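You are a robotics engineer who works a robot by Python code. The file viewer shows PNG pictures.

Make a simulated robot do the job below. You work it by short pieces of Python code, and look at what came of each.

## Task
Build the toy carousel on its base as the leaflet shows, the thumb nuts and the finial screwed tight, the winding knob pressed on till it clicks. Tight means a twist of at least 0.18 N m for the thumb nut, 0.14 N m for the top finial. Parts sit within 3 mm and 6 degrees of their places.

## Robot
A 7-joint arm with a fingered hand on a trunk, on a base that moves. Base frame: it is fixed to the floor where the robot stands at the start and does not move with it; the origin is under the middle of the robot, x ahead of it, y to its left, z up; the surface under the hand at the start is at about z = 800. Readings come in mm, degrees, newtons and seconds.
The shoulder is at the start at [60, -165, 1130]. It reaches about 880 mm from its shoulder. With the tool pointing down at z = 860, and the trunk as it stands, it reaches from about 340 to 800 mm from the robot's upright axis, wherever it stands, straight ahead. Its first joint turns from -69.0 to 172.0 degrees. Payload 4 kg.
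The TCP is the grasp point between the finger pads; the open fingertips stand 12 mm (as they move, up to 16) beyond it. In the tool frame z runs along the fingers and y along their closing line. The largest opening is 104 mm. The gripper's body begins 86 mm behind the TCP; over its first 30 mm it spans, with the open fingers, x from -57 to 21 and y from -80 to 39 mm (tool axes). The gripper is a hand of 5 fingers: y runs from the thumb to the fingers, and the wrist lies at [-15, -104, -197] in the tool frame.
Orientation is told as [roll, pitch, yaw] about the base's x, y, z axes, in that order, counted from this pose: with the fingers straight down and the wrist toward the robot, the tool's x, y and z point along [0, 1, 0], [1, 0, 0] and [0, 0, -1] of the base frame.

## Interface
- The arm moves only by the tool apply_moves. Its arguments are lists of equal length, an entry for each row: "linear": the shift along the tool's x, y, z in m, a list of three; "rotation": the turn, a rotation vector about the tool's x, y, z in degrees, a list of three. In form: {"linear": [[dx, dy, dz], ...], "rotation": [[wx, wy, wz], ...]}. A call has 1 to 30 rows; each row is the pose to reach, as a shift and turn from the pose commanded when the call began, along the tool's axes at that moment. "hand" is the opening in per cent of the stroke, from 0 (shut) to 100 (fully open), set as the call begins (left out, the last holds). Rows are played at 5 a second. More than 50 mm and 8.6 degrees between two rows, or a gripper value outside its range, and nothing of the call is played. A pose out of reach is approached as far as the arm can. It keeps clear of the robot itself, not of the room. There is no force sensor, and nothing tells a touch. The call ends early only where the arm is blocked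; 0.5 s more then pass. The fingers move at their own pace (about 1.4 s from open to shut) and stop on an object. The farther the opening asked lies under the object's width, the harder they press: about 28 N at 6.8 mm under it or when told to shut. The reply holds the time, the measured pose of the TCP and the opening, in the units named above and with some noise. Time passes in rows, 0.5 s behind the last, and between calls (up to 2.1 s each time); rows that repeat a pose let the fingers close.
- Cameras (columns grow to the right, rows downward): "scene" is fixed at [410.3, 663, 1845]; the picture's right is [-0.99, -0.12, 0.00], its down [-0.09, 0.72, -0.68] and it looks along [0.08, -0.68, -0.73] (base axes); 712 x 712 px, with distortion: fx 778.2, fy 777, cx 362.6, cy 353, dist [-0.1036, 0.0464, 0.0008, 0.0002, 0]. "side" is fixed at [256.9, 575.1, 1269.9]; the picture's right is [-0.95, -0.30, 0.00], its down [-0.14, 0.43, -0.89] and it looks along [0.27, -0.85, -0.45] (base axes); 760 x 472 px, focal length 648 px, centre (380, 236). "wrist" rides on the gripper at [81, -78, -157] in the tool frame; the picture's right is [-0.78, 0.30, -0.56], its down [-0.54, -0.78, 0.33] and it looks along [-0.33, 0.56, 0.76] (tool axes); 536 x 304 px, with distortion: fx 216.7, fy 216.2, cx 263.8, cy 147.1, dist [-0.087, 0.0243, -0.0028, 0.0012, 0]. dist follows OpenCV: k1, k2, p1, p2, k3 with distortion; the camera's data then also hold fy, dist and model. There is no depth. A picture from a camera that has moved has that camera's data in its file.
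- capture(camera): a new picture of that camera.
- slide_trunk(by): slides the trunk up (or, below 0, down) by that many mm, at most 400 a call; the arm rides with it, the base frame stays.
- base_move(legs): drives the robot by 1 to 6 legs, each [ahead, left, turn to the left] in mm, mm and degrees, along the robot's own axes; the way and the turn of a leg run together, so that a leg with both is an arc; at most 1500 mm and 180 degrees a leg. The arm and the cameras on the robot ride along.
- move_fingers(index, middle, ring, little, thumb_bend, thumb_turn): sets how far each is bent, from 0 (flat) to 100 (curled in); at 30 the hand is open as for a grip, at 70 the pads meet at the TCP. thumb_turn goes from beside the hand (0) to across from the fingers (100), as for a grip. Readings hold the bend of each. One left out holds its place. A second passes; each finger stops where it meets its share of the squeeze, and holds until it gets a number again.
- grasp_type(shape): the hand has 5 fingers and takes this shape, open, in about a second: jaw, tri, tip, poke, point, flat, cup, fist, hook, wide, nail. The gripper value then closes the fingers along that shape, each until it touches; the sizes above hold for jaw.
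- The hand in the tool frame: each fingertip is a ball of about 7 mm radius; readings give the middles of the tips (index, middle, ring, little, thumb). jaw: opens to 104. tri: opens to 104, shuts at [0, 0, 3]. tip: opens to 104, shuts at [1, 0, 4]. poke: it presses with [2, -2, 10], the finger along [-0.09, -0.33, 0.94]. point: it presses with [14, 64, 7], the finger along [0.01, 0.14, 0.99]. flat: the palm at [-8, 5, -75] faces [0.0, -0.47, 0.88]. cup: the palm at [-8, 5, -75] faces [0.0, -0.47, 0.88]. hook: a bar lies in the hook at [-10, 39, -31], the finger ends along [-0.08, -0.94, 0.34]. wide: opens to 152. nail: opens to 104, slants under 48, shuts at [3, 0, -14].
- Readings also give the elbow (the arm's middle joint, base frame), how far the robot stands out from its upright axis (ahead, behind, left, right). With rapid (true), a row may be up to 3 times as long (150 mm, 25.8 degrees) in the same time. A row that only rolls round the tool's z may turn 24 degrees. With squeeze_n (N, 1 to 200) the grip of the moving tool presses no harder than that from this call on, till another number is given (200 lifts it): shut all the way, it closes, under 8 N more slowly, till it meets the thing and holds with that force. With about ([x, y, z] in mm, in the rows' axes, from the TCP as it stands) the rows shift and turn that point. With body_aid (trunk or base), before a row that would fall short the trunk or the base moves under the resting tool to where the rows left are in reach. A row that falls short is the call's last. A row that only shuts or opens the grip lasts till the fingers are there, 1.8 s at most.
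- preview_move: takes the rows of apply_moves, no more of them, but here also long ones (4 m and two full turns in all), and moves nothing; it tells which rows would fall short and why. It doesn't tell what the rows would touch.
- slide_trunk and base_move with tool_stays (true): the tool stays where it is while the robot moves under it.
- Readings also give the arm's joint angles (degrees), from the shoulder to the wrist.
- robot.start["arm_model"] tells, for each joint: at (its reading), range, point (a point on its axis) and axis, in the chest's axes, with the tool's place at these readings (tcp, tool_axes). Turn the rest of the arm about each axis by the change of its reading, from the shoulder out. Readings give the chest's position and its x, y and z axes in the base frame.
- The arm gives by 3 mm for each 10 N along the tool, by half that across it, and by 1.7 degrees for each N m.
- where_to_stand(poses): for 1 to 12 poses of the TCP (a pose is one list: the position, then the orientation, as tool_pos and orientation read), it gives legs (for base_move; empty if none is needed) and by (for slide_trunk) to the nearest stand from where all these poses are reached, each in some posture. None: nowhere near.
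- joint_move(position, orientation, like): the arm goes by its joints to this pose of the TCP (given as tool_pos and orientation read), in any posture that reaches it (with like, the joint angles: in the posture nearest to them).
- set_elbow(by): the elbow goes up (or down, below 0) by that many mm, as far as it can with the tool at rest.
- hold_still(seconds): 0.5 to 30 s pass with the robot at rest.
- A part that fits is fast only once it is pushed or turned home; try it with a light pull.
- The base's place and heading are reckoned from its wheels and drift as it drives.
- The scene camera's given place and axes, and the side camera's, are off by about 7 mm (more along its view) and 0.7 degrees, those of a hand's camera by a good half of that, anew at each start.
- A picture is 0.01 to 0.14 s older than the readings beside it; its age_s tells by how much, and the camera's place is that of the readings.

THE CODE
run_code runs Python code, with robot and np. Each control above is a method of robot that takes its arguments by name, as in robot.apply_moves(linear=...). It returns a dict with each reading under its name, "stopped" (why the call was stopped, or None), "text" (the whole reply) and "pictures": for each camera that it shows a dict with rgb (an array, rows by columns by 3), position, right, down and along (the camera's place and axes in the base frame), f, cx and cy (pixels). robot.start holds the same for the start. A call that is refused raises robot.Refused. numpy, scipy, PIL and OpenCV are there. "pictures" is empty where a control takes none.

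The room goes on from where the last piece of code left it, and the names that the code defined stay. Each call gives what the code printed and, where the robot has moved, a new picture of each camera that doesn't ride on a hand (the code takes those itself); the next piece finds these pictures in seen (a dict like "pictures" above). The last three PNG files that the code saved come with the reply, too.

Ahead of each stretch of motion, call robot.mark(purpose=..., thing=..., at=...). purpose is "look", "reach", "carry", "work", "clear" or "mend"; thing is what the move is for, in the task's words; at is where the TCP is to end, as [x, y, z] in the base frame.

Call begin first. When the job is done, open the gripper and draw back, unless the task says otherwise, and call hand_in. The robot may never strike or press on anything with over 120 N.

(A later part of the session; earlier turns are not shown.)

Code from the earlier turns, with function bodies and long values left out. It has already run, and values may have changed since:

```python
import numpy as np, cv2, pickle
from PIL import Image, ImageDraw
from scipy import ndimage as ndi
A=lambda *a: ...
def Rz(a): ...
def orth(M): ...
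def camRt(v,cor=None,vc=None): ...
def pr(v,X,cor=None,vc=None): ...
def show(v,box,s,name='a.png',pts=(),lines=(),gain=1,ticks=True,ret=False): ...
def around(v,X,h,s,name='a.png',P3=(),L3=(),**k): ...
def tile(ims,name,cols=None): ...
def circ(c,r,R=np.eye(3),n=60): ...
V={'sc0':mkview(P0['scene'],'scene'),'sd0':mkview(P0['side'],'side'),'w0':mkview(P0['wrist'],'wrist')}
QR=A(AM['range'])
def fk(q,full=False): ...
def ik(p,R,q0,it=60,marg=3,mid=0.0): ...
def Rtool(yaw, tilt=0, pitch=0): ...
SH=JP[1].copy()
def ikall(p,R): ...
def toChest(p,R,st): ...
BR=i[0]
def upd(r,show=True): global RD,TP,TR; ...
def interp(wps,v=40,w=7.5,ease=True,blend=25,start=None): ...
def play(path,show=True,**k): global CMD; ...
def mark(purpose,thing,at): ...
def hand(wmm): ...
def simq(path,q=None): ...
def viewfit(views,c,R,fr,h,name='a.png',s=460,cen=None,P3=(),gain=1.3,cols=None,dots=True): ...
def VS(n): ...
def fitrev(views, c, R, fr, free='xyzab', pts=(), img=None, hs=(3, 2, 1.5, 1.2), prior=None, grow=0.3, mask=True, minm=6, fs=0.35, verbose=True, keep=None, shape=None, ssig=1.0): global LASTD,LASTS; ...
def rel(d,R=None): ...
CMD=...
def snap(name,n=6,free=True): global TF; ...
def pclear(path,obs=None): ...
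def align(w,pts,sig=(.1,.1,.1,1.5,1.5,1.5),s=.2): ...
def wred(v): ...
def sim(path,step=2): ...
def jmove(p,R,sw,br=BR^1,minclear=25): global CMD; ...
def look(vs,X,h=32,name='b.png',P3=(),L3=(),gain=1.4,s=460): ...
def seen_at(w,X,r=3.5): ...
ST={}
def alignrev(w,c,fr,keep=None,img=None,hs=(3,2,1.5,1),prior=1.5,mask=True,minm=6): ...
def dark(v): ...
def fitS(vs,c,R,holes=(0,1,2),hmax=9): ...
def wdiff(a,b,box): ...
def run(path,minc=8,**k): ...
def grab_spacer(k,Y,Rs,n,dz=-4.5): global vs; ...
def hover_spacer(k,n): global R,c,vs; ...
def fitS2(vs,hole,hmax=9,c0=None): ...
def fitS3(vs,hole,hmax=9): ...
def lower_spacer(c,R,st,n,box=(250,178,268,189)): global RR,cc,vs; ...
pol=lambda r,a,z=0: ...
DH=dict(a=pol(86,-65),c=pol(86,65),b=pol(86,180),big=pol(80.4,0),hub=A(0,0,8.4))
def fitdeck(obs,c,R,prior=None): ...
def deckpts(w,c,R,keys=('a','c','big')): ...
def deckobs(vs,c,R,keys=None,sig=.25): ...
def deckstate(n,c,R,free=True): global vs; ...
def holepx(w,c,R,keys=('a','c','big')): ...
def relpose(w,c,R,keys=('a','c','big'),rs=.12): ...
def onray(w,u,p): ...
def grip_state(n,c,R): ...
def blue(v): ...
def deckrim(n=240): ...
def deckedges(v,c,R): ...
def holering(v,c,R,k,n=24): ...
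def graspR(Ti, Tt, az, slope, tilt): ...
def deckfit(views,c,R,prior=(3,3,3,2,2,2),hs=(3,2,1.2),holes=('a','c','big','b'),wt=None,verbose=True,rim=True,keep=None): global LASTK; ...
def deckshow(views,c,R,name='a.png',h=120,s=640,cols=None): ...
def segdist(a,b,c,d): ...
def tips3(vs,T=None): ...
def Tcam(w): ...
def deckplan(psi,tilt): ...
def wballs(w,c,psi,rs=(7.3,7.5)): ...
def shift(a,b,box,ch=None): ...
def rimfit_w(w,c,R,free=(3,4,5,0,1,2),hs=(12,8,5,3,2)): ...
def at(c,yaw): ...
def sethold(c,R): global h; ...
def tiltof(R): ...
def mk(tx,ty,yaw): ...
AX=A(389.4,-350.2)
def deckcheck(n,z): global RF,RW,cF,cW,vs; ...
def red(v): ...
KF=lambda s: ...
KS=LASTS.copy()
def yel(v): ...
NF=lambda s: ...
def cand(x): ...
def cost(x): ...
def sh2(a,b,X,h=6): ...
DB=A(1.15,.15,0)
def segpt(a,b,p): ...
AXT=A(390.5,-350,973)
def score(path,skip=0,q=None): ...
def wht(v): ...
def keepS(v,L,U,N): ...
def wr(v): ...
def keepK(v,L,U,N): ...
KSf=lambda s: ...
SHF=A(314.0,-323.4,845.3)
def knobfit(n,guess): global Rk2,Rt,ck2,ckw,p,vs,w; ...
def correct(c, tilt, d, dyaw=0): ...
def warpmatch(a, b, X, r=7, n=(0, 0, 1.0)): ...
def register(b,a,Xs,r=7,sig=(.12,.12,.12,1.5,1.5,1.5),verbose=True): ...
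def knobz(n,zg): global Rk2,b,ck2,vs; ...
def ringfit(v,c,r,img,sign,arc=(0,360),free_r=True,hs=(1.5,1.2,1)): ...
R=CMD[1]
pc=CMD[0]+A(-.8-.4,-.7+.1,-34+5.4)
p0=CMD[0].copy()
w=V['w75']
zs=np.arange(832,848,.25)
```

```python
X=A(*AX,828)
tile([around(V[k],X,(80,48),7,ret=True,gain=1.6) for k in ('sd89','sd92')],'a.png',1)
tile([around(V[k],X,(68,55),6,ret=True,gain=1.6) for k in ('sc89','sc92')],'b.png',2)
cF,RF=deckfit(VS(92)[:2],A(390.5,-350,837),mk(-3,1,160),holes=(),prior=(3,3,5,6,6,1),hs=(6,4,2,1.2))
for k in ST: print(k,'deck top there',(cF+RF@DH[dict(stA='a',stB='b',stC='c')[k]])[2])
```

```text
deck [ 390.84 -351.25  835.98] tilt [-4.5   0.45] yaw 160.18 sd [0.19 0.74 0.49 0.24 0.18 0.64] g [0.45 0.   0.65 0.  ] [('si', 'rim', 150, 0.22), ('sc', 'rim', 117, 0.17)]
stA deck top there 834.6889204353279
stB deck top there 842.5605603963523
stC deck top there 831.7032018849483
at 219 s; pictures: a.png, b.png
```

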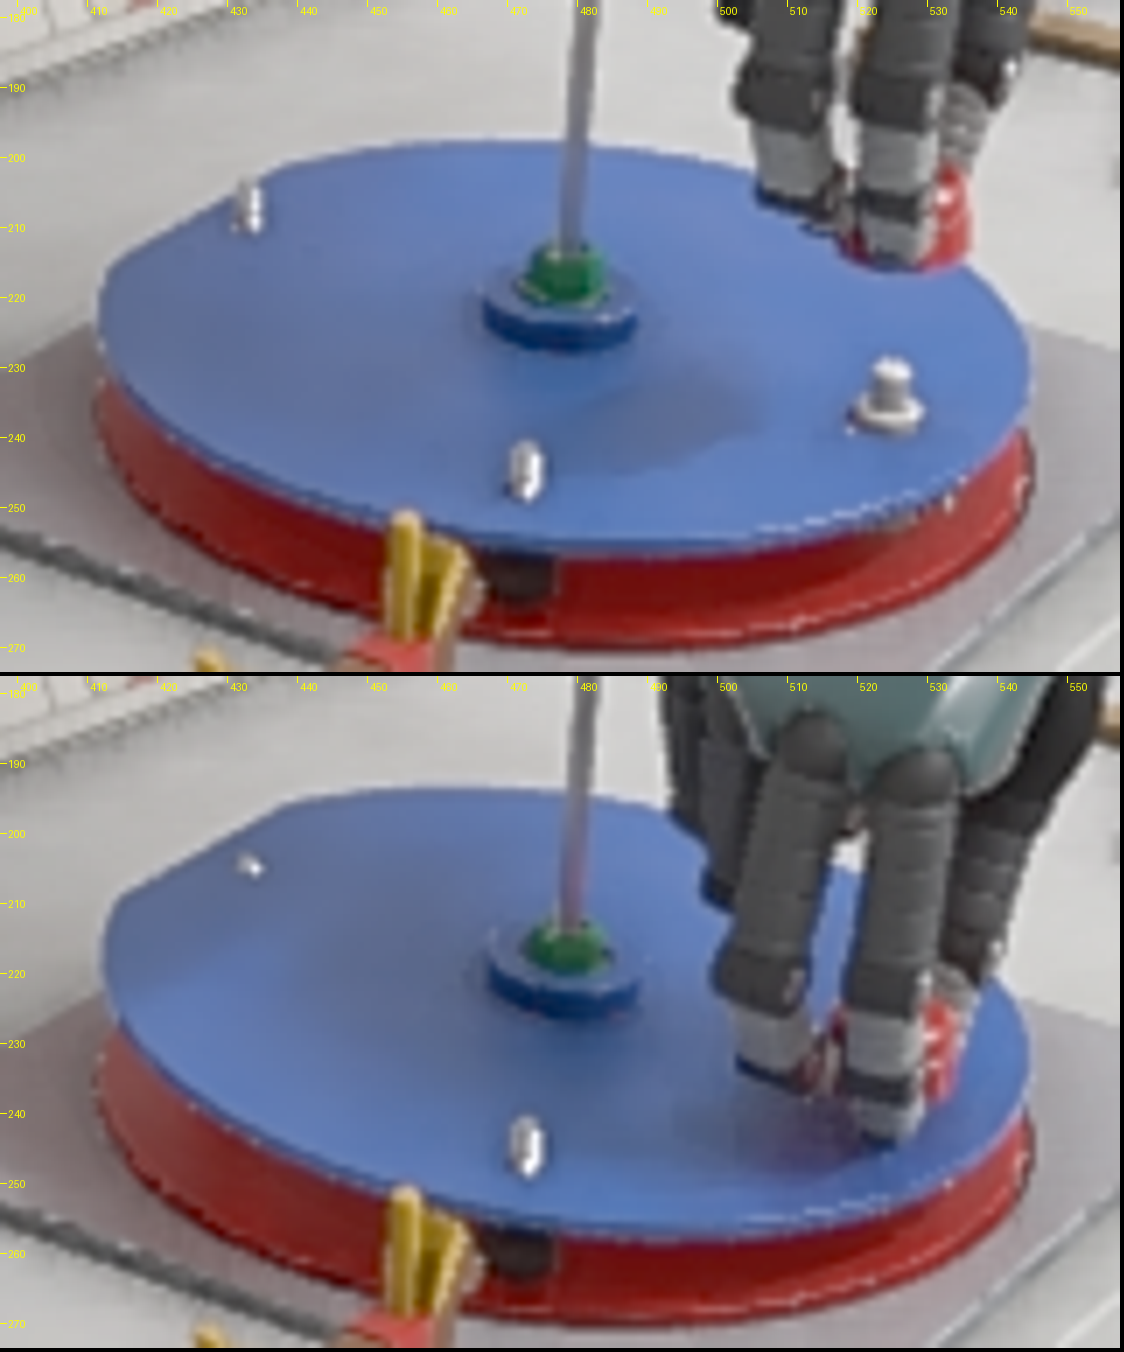

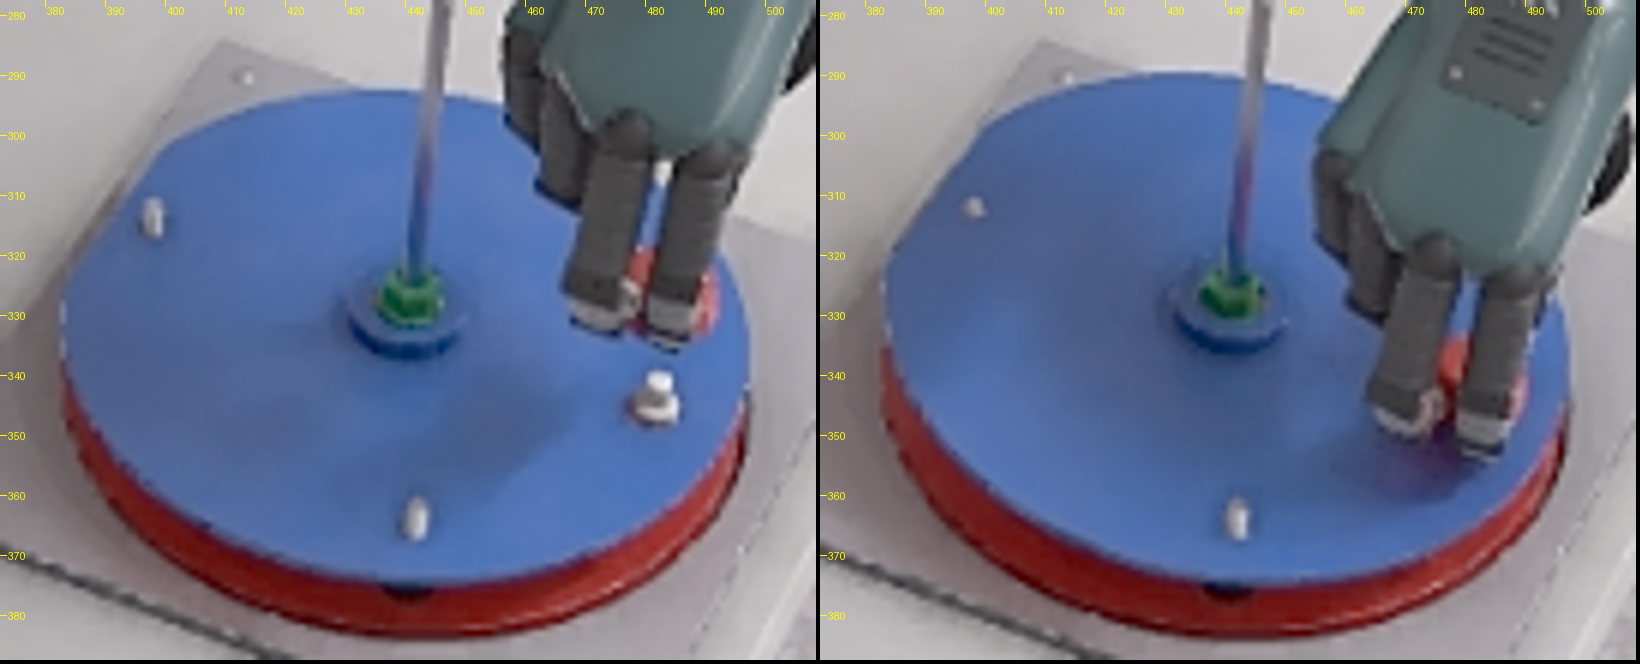

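```python
import inspect,types
G=globals()
fs={k:v for k,v in G.items() if isinstance(v,types.FunctionType)}
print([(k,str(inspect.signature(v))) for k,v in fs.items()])
print({k:v for k,v in RD.items() if k not in('pictures','text')})
print(KF,KS,NF([12.7,8.7]),SHF,AX,DB,AXT,ST)
```

```text
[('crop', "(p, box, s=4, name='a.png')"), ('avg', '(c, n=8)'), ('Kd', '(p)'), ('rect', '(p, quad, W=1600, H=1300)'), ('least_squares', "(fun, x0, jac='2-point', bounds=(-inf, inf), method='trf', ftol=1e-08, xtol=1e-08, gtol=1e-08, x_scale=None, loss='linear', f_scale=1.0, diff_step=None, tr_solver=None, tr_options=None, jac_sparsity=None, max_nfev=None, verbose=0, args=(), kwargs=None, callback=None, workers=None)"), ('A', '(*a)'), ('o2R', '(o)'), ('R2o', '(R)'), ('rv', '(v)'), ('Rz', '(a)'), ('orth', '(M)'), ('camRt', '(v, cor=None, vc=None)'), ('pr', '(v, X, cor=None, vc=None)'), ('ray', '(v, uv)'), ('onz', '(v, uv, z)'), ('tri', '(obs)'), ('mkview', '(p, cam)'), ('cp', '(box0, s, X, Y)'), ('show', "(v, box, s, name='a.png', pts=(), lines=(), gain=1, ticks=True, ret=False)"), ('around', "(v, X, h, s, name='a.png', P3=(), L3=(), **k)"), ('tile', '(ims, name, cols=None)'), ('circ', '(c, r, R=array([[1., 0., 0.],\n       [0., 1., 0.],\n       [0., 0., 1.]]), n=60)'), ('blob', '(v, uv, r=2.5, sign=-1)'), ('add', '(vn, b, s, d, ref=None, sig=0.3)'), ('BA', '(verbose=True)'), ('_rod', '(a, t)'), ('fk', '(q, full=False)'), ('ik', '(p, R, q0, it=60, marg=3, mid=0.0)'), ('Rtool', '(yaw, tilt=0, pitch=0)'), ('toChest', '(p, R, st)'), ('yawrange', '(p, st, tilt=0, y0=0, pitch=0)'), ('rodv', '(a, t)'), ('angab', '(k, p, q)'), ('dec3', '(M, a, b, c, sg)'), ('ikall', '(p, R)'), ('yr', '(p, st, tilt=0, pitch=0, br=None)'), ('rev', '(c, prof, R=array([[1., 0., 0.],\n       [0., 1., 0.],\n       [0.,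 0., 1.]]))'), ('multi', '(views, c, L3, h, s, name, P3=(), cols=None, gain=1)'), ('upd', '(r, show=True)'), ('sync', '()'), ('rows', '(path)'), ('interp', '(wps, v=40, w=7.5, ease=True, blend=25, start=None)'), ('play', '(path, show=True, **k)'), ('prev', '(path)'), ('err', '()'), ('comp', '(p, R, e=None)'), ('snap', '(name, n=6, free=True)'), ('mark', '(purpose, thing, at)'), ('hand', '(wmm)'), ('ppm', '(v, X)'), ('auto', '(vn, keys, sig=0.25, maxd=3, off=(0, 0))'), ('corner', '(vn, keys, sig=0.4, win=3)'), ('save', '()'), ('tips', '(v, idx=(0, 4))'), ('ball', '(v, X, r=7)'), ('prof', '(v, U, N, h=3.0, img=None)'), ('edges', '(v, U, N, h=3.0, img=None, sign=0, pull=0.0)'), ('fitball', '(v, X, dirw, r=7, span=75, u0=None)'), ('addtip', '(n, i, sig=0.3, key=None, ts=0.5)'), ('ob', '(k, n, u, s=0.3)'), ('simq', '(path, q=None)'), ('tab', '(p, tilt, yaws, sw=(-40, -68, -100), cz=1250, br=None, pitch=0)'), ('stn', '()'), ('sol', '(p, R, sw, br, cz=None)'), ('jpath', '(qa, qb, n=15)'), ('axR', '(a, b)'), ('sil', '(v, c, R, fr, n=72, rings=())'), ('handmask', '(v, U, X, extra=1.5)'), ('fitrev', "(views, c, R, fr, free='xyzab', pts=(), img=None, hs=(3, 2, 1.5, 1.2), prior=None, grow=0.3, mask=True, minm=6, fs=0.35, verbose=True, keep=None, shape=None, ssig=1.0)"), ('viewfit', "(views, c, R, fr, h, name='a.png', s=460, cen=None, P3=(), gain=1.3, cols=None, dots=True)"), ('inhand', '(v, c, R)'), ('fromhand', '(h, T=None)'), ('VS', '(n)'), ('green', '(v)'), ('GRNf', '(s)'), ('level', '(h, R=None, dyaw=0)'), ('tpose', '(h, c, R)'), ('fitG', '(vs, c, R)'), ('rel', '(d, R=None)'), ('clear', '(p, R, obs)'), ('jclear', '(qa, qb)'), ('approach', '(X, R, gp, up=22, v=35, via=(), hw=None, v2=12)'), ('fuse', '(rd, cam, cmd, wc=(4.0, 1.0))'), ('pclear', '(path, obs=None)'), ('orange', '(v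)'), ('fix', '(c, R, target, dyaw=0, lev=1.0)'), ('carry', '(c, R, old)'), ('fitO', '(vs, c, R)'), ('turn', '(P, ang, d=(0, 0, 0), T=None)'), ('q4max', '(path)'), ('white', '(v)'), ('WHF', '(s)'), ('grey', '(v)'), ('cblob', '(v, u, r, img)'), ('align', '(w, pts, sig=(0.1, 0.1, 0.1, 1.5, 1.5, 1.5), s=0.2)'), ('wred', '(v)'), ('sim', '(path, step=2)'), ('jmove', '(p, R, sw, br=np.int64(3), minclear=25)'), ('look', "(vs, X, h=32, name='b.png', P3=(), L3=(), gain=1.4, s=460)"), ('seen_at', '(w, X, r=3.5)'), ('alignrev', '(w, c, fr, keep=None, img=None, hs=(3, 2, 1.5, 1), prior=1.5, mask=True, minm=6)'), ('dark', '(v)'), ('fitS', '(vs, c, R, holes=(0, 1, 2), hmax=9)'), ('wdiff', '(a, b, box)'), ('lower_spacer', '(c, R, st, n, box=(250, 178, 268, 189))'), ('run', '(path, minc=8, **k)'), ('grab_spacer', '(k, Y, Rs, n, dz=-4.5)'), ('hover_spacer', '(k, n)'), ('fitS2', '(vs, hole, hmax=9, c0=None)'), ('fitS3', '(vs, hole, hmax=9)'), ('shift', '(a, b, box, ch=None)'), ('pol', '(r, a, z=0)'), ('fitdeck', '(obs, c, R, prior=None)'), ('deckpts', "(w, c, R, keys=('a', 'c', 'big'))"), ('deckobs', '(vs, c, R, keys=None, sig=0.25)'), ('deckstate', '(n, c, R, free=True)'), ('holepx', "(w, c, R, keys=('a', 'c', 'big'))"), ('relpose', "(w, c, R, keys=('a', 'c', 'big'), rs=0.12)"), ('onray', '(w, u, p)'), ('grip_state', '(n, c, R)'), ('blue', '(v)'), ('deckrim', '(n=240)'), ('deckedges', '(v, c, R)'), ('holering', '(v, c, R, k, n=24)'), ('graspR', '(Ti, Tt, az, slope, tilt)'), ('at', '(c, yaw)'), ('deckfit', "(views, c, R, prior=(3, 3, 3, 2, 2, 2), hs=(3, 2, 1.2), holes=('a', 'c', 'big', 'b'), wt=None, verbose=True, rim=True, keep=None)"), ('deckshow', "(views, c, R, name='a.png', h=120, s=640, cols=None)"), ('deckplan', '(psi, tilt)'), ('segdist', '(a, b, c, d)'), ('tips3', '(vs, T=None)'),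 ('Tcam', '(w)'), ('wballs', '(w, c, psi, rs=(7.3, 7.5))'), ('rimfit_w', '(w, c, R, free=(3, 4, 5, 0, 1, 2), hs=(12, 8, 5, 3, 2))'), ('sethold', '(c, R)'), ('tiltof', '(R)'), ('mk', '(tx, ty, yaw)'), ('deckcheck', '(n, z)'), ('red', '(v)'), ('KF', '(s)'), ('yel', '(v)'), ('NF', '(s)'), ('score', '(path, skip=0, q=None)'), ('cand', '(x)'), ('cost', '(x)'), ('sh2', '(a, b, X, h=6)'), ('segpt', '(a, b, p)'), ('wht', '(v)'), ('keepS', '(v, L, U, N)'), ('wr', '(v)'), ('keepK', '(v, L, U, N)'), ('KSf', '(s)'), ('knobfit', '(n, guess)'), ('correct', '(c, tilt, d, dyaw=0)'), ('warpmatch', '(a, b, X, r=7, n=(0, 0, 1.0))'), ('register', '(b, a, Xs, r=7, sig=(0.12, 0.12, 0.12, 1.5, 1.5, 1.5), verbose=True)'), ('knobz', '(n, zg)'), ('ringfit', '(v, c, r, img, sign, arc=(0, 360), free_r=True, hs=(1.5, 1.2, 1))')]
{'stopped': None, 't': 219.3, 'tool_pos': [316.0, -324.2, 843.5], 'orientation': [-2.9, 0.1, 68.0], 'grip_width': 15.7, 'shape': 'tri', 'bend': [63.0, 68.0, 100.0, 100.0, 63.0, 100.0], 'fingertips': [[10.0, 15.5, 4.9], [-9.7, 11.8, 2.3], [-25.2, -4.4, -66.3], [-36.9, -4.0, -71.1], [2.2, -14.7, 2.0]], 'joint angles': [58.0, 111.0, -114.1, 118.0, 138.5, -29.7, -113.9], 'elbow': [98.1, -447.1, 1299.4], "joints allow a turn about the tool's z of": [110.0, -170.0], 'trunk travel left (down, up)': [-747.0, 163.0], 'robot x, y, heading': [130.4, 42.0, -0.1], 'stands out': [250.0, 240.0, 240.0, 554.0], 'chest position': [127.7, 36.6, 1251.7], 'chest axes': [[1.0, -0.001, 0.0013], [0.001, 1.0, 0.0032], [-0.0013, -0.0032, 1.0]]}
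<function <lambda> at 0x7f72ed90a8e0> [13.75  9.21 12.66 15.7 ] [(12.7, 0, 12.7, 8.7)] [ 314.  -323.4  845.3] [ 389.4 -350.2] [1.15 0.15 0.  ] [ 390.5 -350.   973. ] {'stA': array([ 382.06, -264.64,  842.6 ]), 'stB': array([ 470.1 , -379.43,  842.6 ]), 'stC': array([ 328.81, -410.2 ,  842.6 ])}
at 219 s; pictures: none, as the robot has not moved
```

```python
vs=snap(93,free=False)
tile([show(vs[0],(330,120,700,400),2,ret=True),show(vs[2],(100,20,470,300),2,ret=True)],'a.png')
Image.fromarray(vs[1]['rgb']).save('b.png')
```

```text
at 219 s; pictures: a.png, b.png
```

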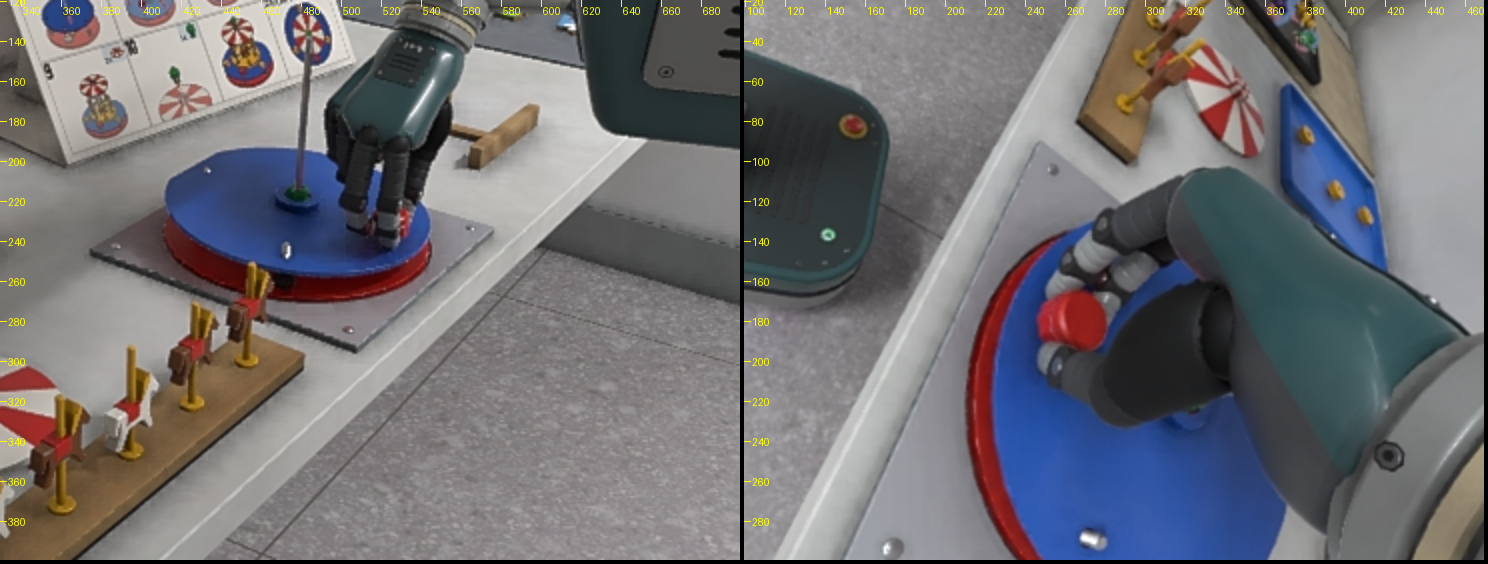

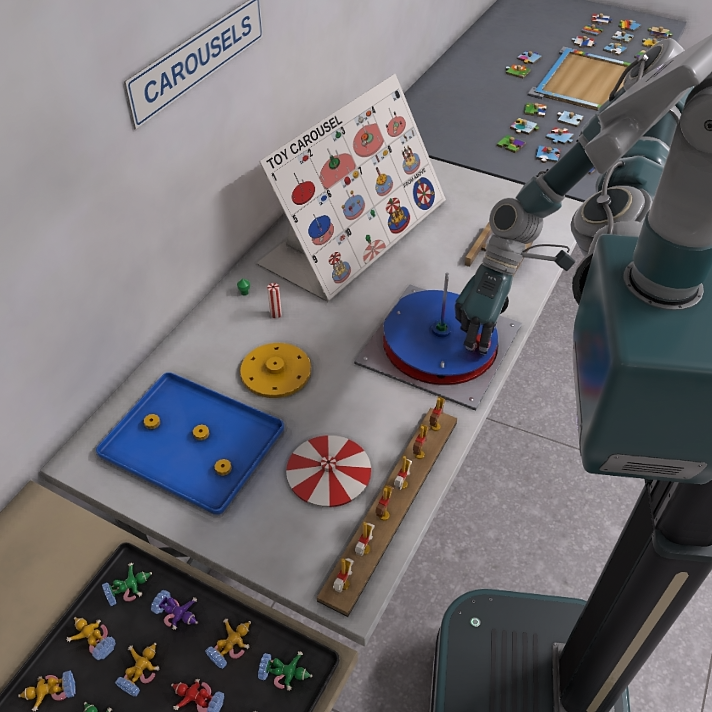

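```python
mark('clear','winding knob',CMD[0]+A(0,0,48))
play([rel((-.5,0,3.5)),rel((-1,0.3,6.5))],squeeze_n=14)
play([rel((0,0,z)) for z in (1,3,6,12,24,42)],hand=hand(44))
vs=snap(94,n=12)
cF,RF=deckfit(vs[:2],A(390.5,-350,833),Rz(160),holes=('a','b','c','big'),prior=(3,3,3,3,3,3),hs=(3,2,1.2))
tile([show(vs[0],(380,150,600,310),3.5,ret=True),show(vs[2],(150,100,370,300),3,ret=True)],'a.png')
```

```text
t 220.1 pos [ 316.7 -324.8  843.5] ori [-2.8  0.2 68. ] err [-0.18 -0.07 -0.62] [ 0.17 -0.02  0.01] w 15.8 cz 1251.2 q [  58  111 -114  118  138  -30 -113] 
t 222.7 pos [ 317.3 -325.9  885.9] ori [-2.9  0.4 67.9] err [ 0.42 -1.17 -0.22] [-0.06 -0.04 -0.09] w 44.9 cz 1251.3 q [  55  117 -106  123  135  -34 -108] 
deck [ 390.78 -350.8   833.02] tilt [-0.65 -0.55] yaw 159.88 sd [0.2  0.62 0.46 0.17 0.17 0.22] g [0.23 0.33 0.27 0.26] [('si', 'rim', 141, 0.18), ('si', 'a', 13, 0.34), ('sc', 'rim', 105, 0.09), ('sc', 'a', 14, 0.23), ('sc', 'b', 15, 0.27)]
at 223 s; pictures: scene, side, a.png
```

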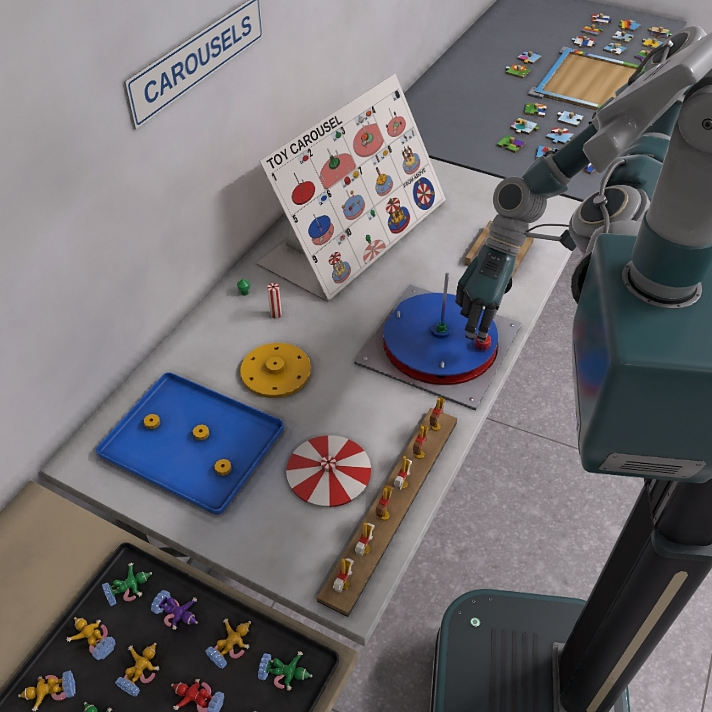

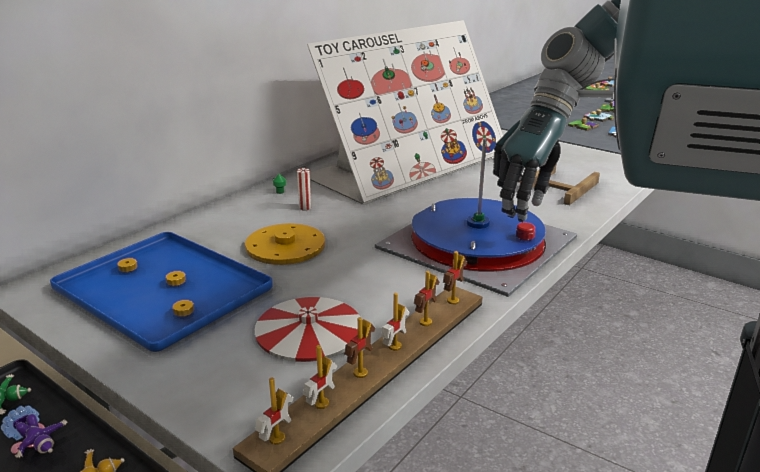

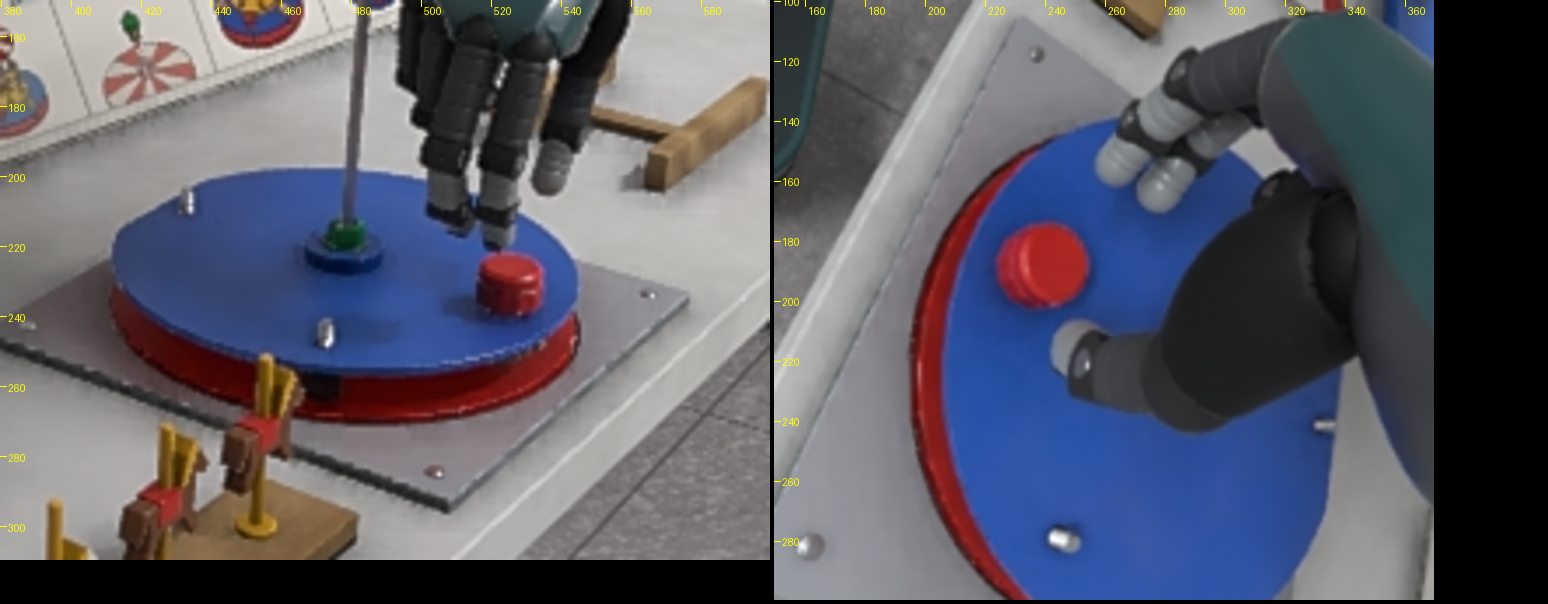

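```python
print([ (k,np.round(V[k]['T'][0]).tolist()) for k in V if k.startswith('sd') and k[2:].isdigit() and int(k[2:])>=74])
for n in (78,79,80,82,94):
    if 'sd%d'%n in V: print(n,end=' '); deckfit(VS(n)[:2],A(390.5,-350,833),Rz(160),holes=(),prior=(3,3,3,3,3,3),hs=(3,2,1.2))
ck,Rk=fitrev(vs,A(314.5,-323.5,836.5),np.eye(3),KF(KS),free='xyz',img=red,mask=False,keep=keepK)
ims=[show(V[k],(400,185,570,285),4.5,ret=True,gain=1.3) for k in ('sd82','sd94')]+viewfit([vs[0],vs[2]],ck,Rk,KF(KS),25,None,s=450)
tile(ims,'a.png',2)
```

```text
[('sd74', [387.0, -350.0, 842.0]), ('sd75', [387.0, -350.0, 842.0]), ('sd76', [353.0, -353.0, 872.0]), ('sd77', [887.0, -56.0, 869.0]), ('sd78', [885.0, -59.0, 819.0]), ('sd79', [860.0, -66.0, 863.0]), ('sd80', [314.0, -322.0, 874.0]), ('sd81', [314.0, -325.0, 862.0]), ('sd82', [314.0, -325.0, 862.0]), ('sd83', [315.0, -326.0, 862.0]), ('sd84', [315.0, -326.0, 862.0]), ('sd85', [316.0, -324.0, 863.0]), ('sd86', [316.0, -324.0, 859.0]), ('sd87', [316.0, -324.0, 859.0]), ('sd88', [317.0, -324.0, 859.0]), ('sd89', [317.0, -324.0, 891.0]), ('sd90', [318.0, -325.0, 852.0]), ('sd91', [317.0, -324.0, 847.0]), ('sd92', [317.0, -325.0, 840.0]), ('sd93', [317.0, -324.0, 843.0]), ('sd94', [317.0, -325.0, 886.0])]
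78 deck [ 390.86 -351.26  833.04] tilt [-0.64 -0.56] yaw 159.43 sd [0.3  0.8  0.55 0.23 0.22 1.26] g [0.2  0.   0.29 0.  ] [('si', 'rim', 155, 0.18), ('sc', 'rim', 96, 0.05)]
79 deck [ 391.01 -350.92  833.18] tilt [-0.55 -0.72] yaw 161.71 sd [0.28 0.69 0.51 0.23 0.21 1.  ] g [0.3  0.   0.35 0.  ] [('si', 'rim', 158, 0.19), ('sc', 'rim', 139, 0.09)]
80 deck [ 390.98 -350.97  833.01] tilt [-0.6  -0.71] yaw 161.67 sd [0.27 0.73 0.53 0.25 0.24 1.04] g [0.29 0.   0.32 0.  ] [('si', 'rim', 130, 0.18), ('sc', 'rim', 99, 0.13)]
82 deck [ 391.01 -350.95  832.94] tilt [-0.57 -0.68] yaw 161.59 sd [0.27 0.72 0.53 0.25 0.24 1.05] g [0.31 0.   0.33 0.  ] [('si', 'rim', 130, 0.2), ('sc', 'rim', 100, 0.12)]
94 deck [ 390.86 -350.79  833.05] tilt [-0.61 -0.75] yaw 161.71 sd [0.26 0.72 0.51 0.24 0.21 1.04] g [0.33 0.   0.34 0.  ] [('si', 'rim', 141, 0.18), ('sc', 'rim', 104, 0.07)]
fit c [ 315.39 -322.49  837.13] axis [0. 0.] g [0.36 0.39 0.16] sd [0.14 0.11 0.16] n [65, 29, 76] med [0.29, 0.12, 0.13]
at 223 s; pictures: a.png
```

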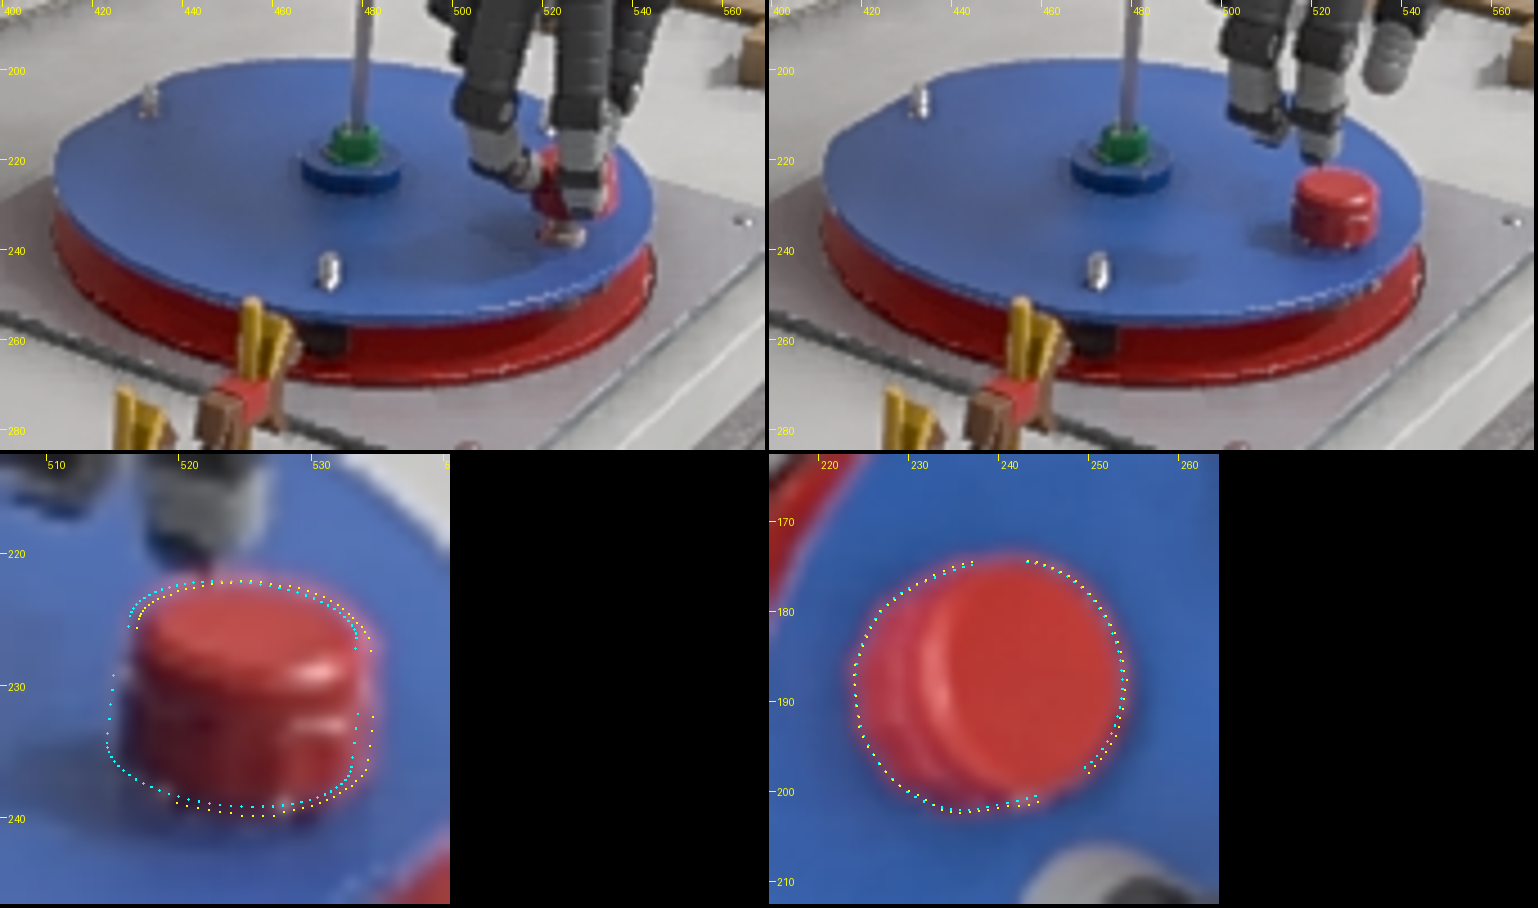

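```python
print(QR, SH, BR)
STN={k:ST[k]+DB for k in ST}
def simq2(path,q,cz):
    c=A(RD['chest position']); c[2]=cz; Rc=orth(A(RD['chest axes']).T); out=[]
    for p,R in path:
        q,e=ik(Rc.T@(p-c),Rc.T@R,q,it=20,marg=0); ps=fk(q,True)[2]; out.append((q,e,c+Rc@ps[3]))
    return out
for k,ys in (('stC',range(-80,181,20)),('stB',range(40,301,20)),('stA',range(-200,61,20))):
    P=A(*STN[k][:2],846)
    print(k,[(y,pclear([(P,Rtool(y))])['axle'],pclear([(P,Rtool(y))])['leaf'],pclear([(P,Rtool(y))])['horse']) for y in ys])
    for cz in (1251,1400):
        print(' cz',cz)
        for y in ys:
            o=ikall(*toChest(P,Rtool(y),(130,40,0,cz)))
            if o is None: print('  ',y,None); continue
            q,m,el=o; s=''
            for b in range(4):
                ok=m[b]>3; s+=' |'+''.join('#' if ok[i] else '.' for i in range(0,90,3))
            print('  %4d'%y,s,round(q[0,0,3]))
```

```text
###... 102
    60  |######........................ |##..##........................ |......########.........#####.. |......########................ 95
    80  |#####......................... |##..#......................... |.....########..........#####.. |.....########................. 89
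   100  |.###.......................... |...#.......................... |.....######............#####.. |.....######............###.... 84
   120  |.............................. |.............................. |.....#####............######.. |.....#####............######.. 81
   140  |.............................. |.............................. |.....####.............######.. |.....####.............######.. 81
   160  |.............................. |.............................. |.....####............######... |.....####............######... 84
   180  |.............................. |.............................. |.....###...........########... |.....###...........########... 89
   200  |.............................. |.............................. |.....###..........###..####... |..................###..####... 95
   220  |.............................. |.............................. |.....###.........##.....###... |.................##.....###... 102
   240  |.............................. |.............................. |.....####.......###......##... |.....####.......###......##... 110
   260  |..#........................... |.............................. |.....#####....####.......##... |.....#####...#####.......##... 116
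   280  |.###.......................... |...#.......................... |......###.....####............ |......############.......##... 121
   300  |.####......................... |..###......................... |......##...................... |......############......###... 124
 cz 1400
    40  |.............................. |.............................. |..###############....####..... |..#..####################..... 80
    60  |.............................. |.............................. |..###############...######.... |....#####################..... 72
    80  |.............................. |.............................. |..##############...#######.... |....############...###........ 65
   100  |.............................. |.............................. |..############......######.... |...###########................ 59
   120  |.............................. |.............................. |...##########......#######.... |...##########........#####.... 56
   140  |.............................. |.............................. |...#########.......#######.... |...#########.......#######.... 56
   160  |.............................. |.............................. |...########.......########.... |....#######.......########.... 60
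   180  |.............................. |.............................. |...########......#########.... |.................#########.... 65
   200  |.............................. |.............................. |...########....###########.... |..........#....###########.... 72
   220  |.............................. |.............................. |....#######...############.... |.......###################.... 80
   240  |.............................. |.............................. |....######....#####.....##.... |.....##############.....##.... 87
   260  |.............................. |.............................. |....#####....#####.......#.... |....##############......##.... 94
   280  |.............................. |.............................. |....###......#####............ |....##############......##.... 98
   300  |.............................. |.............................. |.............................. |...###############.....##..... 101
stA [(-200, 24, 232, 58), (-180, 49, 225, 70), (-160, 64, 225, 76), (-140, 52, 242, 67), (-120, 42, 271, 62), (-100, 37, 268, 62), (-80, 38, 258, 68), (-60, 26, 251, 79), (-40, 19, 248, 88), (-20, 22, 248, 98), (0, 34, 241, 105), (20, 29, 240, 94), (40, 15, 246, 82), (60, 4, 256, 74)]
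 cz 1251
  -200  |..#........................... |..#........................... |.....####................##... |.....####................##... 113
  -180  |.............................. |.............................. |.....####.................#... |.....####.................#... 116
  -160  |.............................. |.............................. |.....###...................... |.....###...................... 120
  -140  |.............................. |.............................. |.....###...................... |.....###...................... 125
  -120  |.............................. |.............................. |.....###...................... |.....##....................... 130
  -100  |.............................. |.............................. |.....###.......##............. |...............##............. 135
   -80  |.............................. |.............................. |.....###.....####............. |......###..######............. 140
   -60  |.............................. |.............................. |.............................. |.............................. 142
   -40  |.............................. |.............................. |.............................. |.............................. 143
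   -20  |.............................. |.............................. |.............................. |.............................. 142
     0  |####.......................... |#####......................... |..#.....#..####........##..... |..#.....#######.......###..... 138
    20  |####.#.......................# |######.......................# |.##.....########.......###.... |.##.....########.......#...... 133
    40  |######.......................# |######.......................# |.##.....#######........####... |.##.....#######...........#... 128
    60  |#######......................# |#...###......................# |..#....#######.........####... |.......#######..........###... 123
 cz 1400
  -200  |.............................. |.............................. |....#######.............##.... |....#######.............##.... 91
  -180  |.............................. |.............................. |....#######..............#.... |....#######..............#.... 94
  -160  |.............................. |.............................. |....######.......#............ |....######.......#............ 97
  -140  |.............................. |.............................. |....######.....###............ |....####.......###............ 102
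  -120  |.............................. |.............................. |....######....###............. |....##...########............. 106
  -100  |.............................. |.............................. |....#####....####............. |....#...#########............. 111
   -80  |.............................. |.........#.................... |....##......#####............. |......###########............. 114
   -60  |.............................. |........#..................... |..........######.............. |....############.............. 116
   -40  |.............................. |......#....................... |.............................. |...############............... 117
   -20  |.....#........................ |.....#........................ |..#####......##............... |..#############............... 115
     0  |....#......................... |....#......................... |..####....#####............... |..#############.......#....... 113
    20  |.............................. |.............................. |..###..#########.......#...... |..##############.....###...... 109
    40  |....#......................... |....#......................... |..################...###...... |..################.####....... 104
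    60  |.............................. |.............................. |...##############...#####..... |....#############...#......... 100
at 223 s; pictures: none, as the robot has not moved
```

```python
print(QR.tolist(), SH, BR)
NUT=dict(n1=A(859.7,-95,805),n2=A(770.8,-83.5,805),n3=A(716.8,-20.1,805))
def sweep(P,y0,y1,st=20):
    n=int(np.ceil(abs(y1-y0)/st)); return [(A(P),Rtool(y)) for y in np.linspace(y0,y1,n+1)[1:]]
def S(s): return {k:(v.tolist() if hasattr(v,'tolist') else v) for k,v in s.items()}
for nk,yt in (('n3',40),('n2',40),('n2',60),('n1',30)):
    N=NUT[nk]; p1=interp([(A(325,-290,910),Rtool(68)),(A(410,-230,930),Rtool(60)),(A(600,-170,935),Rtool(42)),(N+A(0,0,60),Rtool(yt)),(N+A(0,0,14),Rtool(yt))])
    s1=score(p1); print(nk,yt,S(s1)); q=simq(p1)[-1][0]
    for k,y0,y1 in (('stC',150,-50),('stC',100,-50),('stB',250,60),('stB',180,60)):
        P=A(*STN[k][:2],846)
        via=[(A(600,-170,935),Rtool(42)),(A(410,-230,930),Rtool(60)),(A(310,-310,905),Rtool(80))] if k=='stC' else [(A(600,-200,920),Rtool((yt+y0)/2))]
        p2=interp([(N+A(0,0,50),Rtool(yt))]+via+[(P+A(0,0,35),Rtool(y0)),(P,Rtool(y0))],start=p1[-1])
        s2=score(p2,q=q); q2=simq(p2,q)[-1][0]; sw=sweep(P,y0,y1,10); r=simq(sw,q2)
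        okk=[y for y,x in zip(np.linspace(y0,y1,len(sw)+1)[1:],r) if x[1]<.5 and np.minimum(x[0]-QR[:,0],QR[:,1]-x[0]).min()>1]
        print('   ',k,y0,S(s2),'ok',(round(okk[0]),round(okk[-1]),len(okk),len(sw)) if okk else None)
```

```text
[[-66.0, 170.0], [-23.0, 147.0], [-147.0, 147.0], [2.0, 144.0], [-164.0, 164.0], [-115.0, 115.0], [-172.0, 172.0]] [  57.  -162.4    0.4] 2
n3 40 {'e': 0.05, 'm': 11.1, 'M': [102, 30, 45, 11, 31, 62, 69], 'ax': 36, 'horse': 70, 'leaf': 261, 'dq': 18, 'fa': 99, 'n': 16, 'q': [47, 34, -65, 84, 53, -47, 5], 'ez': 1333}
    stC 150 {'e': 0.04, 'm': 11.4, 'M': [97, 32, 55, 11, 28, 32, 21], 'ax': 21, 'horse': 70, 'leaf': 199, 'dq': 21, 'fa': 103, 'n': 26, 'q': [41, 94, -82, 100, 107, -80, -151], 'ez': 1343} ok (140, 30, 12, 20)
    stC 100 {'e': 0.05, 'm': 11.7, 'M': [97, 32, 54, 12, 28, 52, 38], 'ax': 11, 'horse': 70, 'leaf': 222, 'dq': 21, 'fa': 103, 'n': 19, 'q': [45, 101, -93, 96, 135, -61, -134], 'ez': 1342} ok (90, -20, 12, 15)
    stB 250 {'e': 61.73, 'm': 0.5, 'M': [65, 58, 6, 24, 59, 1, 1], 'ax': 31, 'horse': 154, 'leaf': 144, 'dq': 43, 'fa': 103, 'n': 31, 'q': [91, 63, -141, 117, 54, -90, -171], 'ez': 1286} ok (190, 60, 14, 19)
    stB 180 {'e': 0.02, 'm': 7.0, 'M': [113, 58, 77, 53, 55, 7, 10], 'ax': 30, 'horse': 162, 'leaf': 109, 'dq': 12, 'fa': 103, 'n': 22, 'q': [47, 70, -70, 88, 87, -104, -162], 'ez': 1174} ok (170, 60, 12, 12)
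n2 40 {'e': 0.05, 'm': 11.1, 'M': [102, 30, 45, 11, 31, 64, 69], 'ax': 36, 'horse': 70, 'leaf': 258, 'dq': 18, 'fa': 115, 'n': 16, 'q': [51, 34, -63, 69, 68, -45, -15], 'ez': 1333}
    stC 150 {'e': 0.04, 'm': 11.3, 'M': [97, 32, 55, 11, 28, 32, 21], 'ax': 21, 'horse': 70, 'leaf': 199, 'dq': 21, 'fa': 119, 'n': 26, 'q': [41, 94, -82, 100, 107, -80, -151], 'ez': 1343} ok (140, 30, 12, 20)
    stC 100 {'e': 0.05, 'm': 11.6, 'M': [97, 32, 54, 12, 28, 52, 38], 'ax': 11, 'horse': 70, 'leaf': 222, 'dq': 21, 'fa': 119, 'n': 19, 'q': [44, 101, -93, 96, 136, -61, -134], 'ez': 1342} ok (90, -10, 11, 15)
    stB 250 {'e': 60.72, 'm': 0.3, 'M': [64, 58, 5, 24, 60, 0, 1], 'ax': 31, 'horse': 154, 'leaf': 144, 'dq': 45, 'fa': 119, 'n': 31, 'q': [92, 62, -142, 117, 54, -89, -171], 'ez': 1289} ok (190, 60, 14, 19)
    stB 180 {'e': 0.01, 'm': 6.2, 'M': [111, 58, 79, 53, 56, 6, 10], 'ax': 30, 'horse': 162, 'leaf': 109, 'dq': 10, 'fa': 119, 'n': 22, 'q': [45, 70, -68, 88, 87, -105, -162], 'ez': 1170} ok (170, 60, 12, 12)
n2 60 {'e': 0.05, 'm': 11.1, 'M': [102, 30, 45, 11, 31, 59, 69], 'ax': 36, 'horse': 70, 'leaf': 244, 'dq': 18, 'fa': 130, 'n': 16, 'q': [53, 30, -61, 58, 87, -53, -49], 'ez': 1333}
    stC 150 {'e': 0.04, 'm': 11.3, 'M': [98, 32, 54, 11, 28, 32, 21], 'ax': 21, 'horse': 70, 'leaf': 199, 'dq': 21, 'fa': 127, 'n': 26, 'q': [41, 94, -83, 100, 107, -80, -151], 'ez': 1342} ok (140, 40, 11, 20)
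    stC 100 {'e': 0.04, 'm': 11.6, 'M': [98, 32, 53, 12, 28, 52, 39], 'ax': 11, 'horse': 70, 'leaf': 222, 'dq': 21, 'fa': 129, 'n': 19, 'q': [45, 101, -94, 96, 135, -61, -133], 'ez': 1341} ok (90, 0, 8, 15)
    stB 250 {'e': 62.7, 'm': 0.6, 'M': [65, 55, 8, 24, 62, 1, 1], 'ax': 31, 'horse': 154, 'leaf': 144, 'dq': 57, 'fa': 135, 'n': 29, 'q': [90, 63, -139, 117, 53, -91, -171], 'ez': 1288} ok (190, 60, 14, 19)
    stB 180 {'e': 0.01, 'm': 6.1, 'M': [111, 55, 79, 53, 58, 6, 10], 'ax': 30, 'horse': 162, 'leaf': 109, 'dq': 8, 'fa': 131, 'n': 19, 'q': [45, 70, -68, 88, 87, -105, -162], 'ez': 1170} ok (170, 60, 12, 12)
n1 30 {'e': 0.05, 'm': 11.1, 'M': [102, 30, 45, 11, 31, 63, 69], 'ax': 37, 'horse': 70, 'leaf': 249, 'dq': 18, 'fa': 132, 'n': 18, 'q': [59, 19, -60, 38, 71, -43, -22], 'ez': 1333}
    stC 150 {'e': 0.04, 'm': 11.5, 'M': [97, 32, 55, 11, 28, 32, 21], 'ax': 21, 'horse': 70, 'leaf': 199, 'dq': 21, 'fa': 127, 'n': 28, 'q': [41, 94, -82, 100, 107, -80, -151], 'ez': 1343} ok (140, 30, 12, 20)
    stC 100 {'e': 0.05, 'm': 11.7, 'M': [97, 32, 54, 12, 28, 52, 38], 'ax': 11, 'horse': 70, 'leaf': 222, 'dq': 21, 'fa': 130, 'n': 21, 'q': [45, 101, -93, 96, 135, -61, -134], 'ez': 1342} ok (90, -20, 12, 15)
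    stB 250 {'e': 58.41, 'm': 0.4, 'M': [61, 44, 3, 24, 62, 0, 1], 'ax': 30, 'horse': 154, 'leaf': 143, 'dq': 48, 'fa': 139, 'n': 33, 'q': [94, 61, -144, 117, 55, -88, -171], 'ez': 1300} ok (190, 60, 14, 19)
    stB 180 {'e': 0.04, 'm': 5.2, 'M': [108, 44, 83, 40, 57, 5, 10], 'ax': 30, 'horse': 163, 'leaf': 109, 'dq': 8, 'fa': 129, 'n': 23, 'q': [42, 69, -64, 88, 86, -106, -162], 'ez': 1165} ok (170, 60, 12, 12)
at 223 s; pictures: none, as the robot has not moved
```

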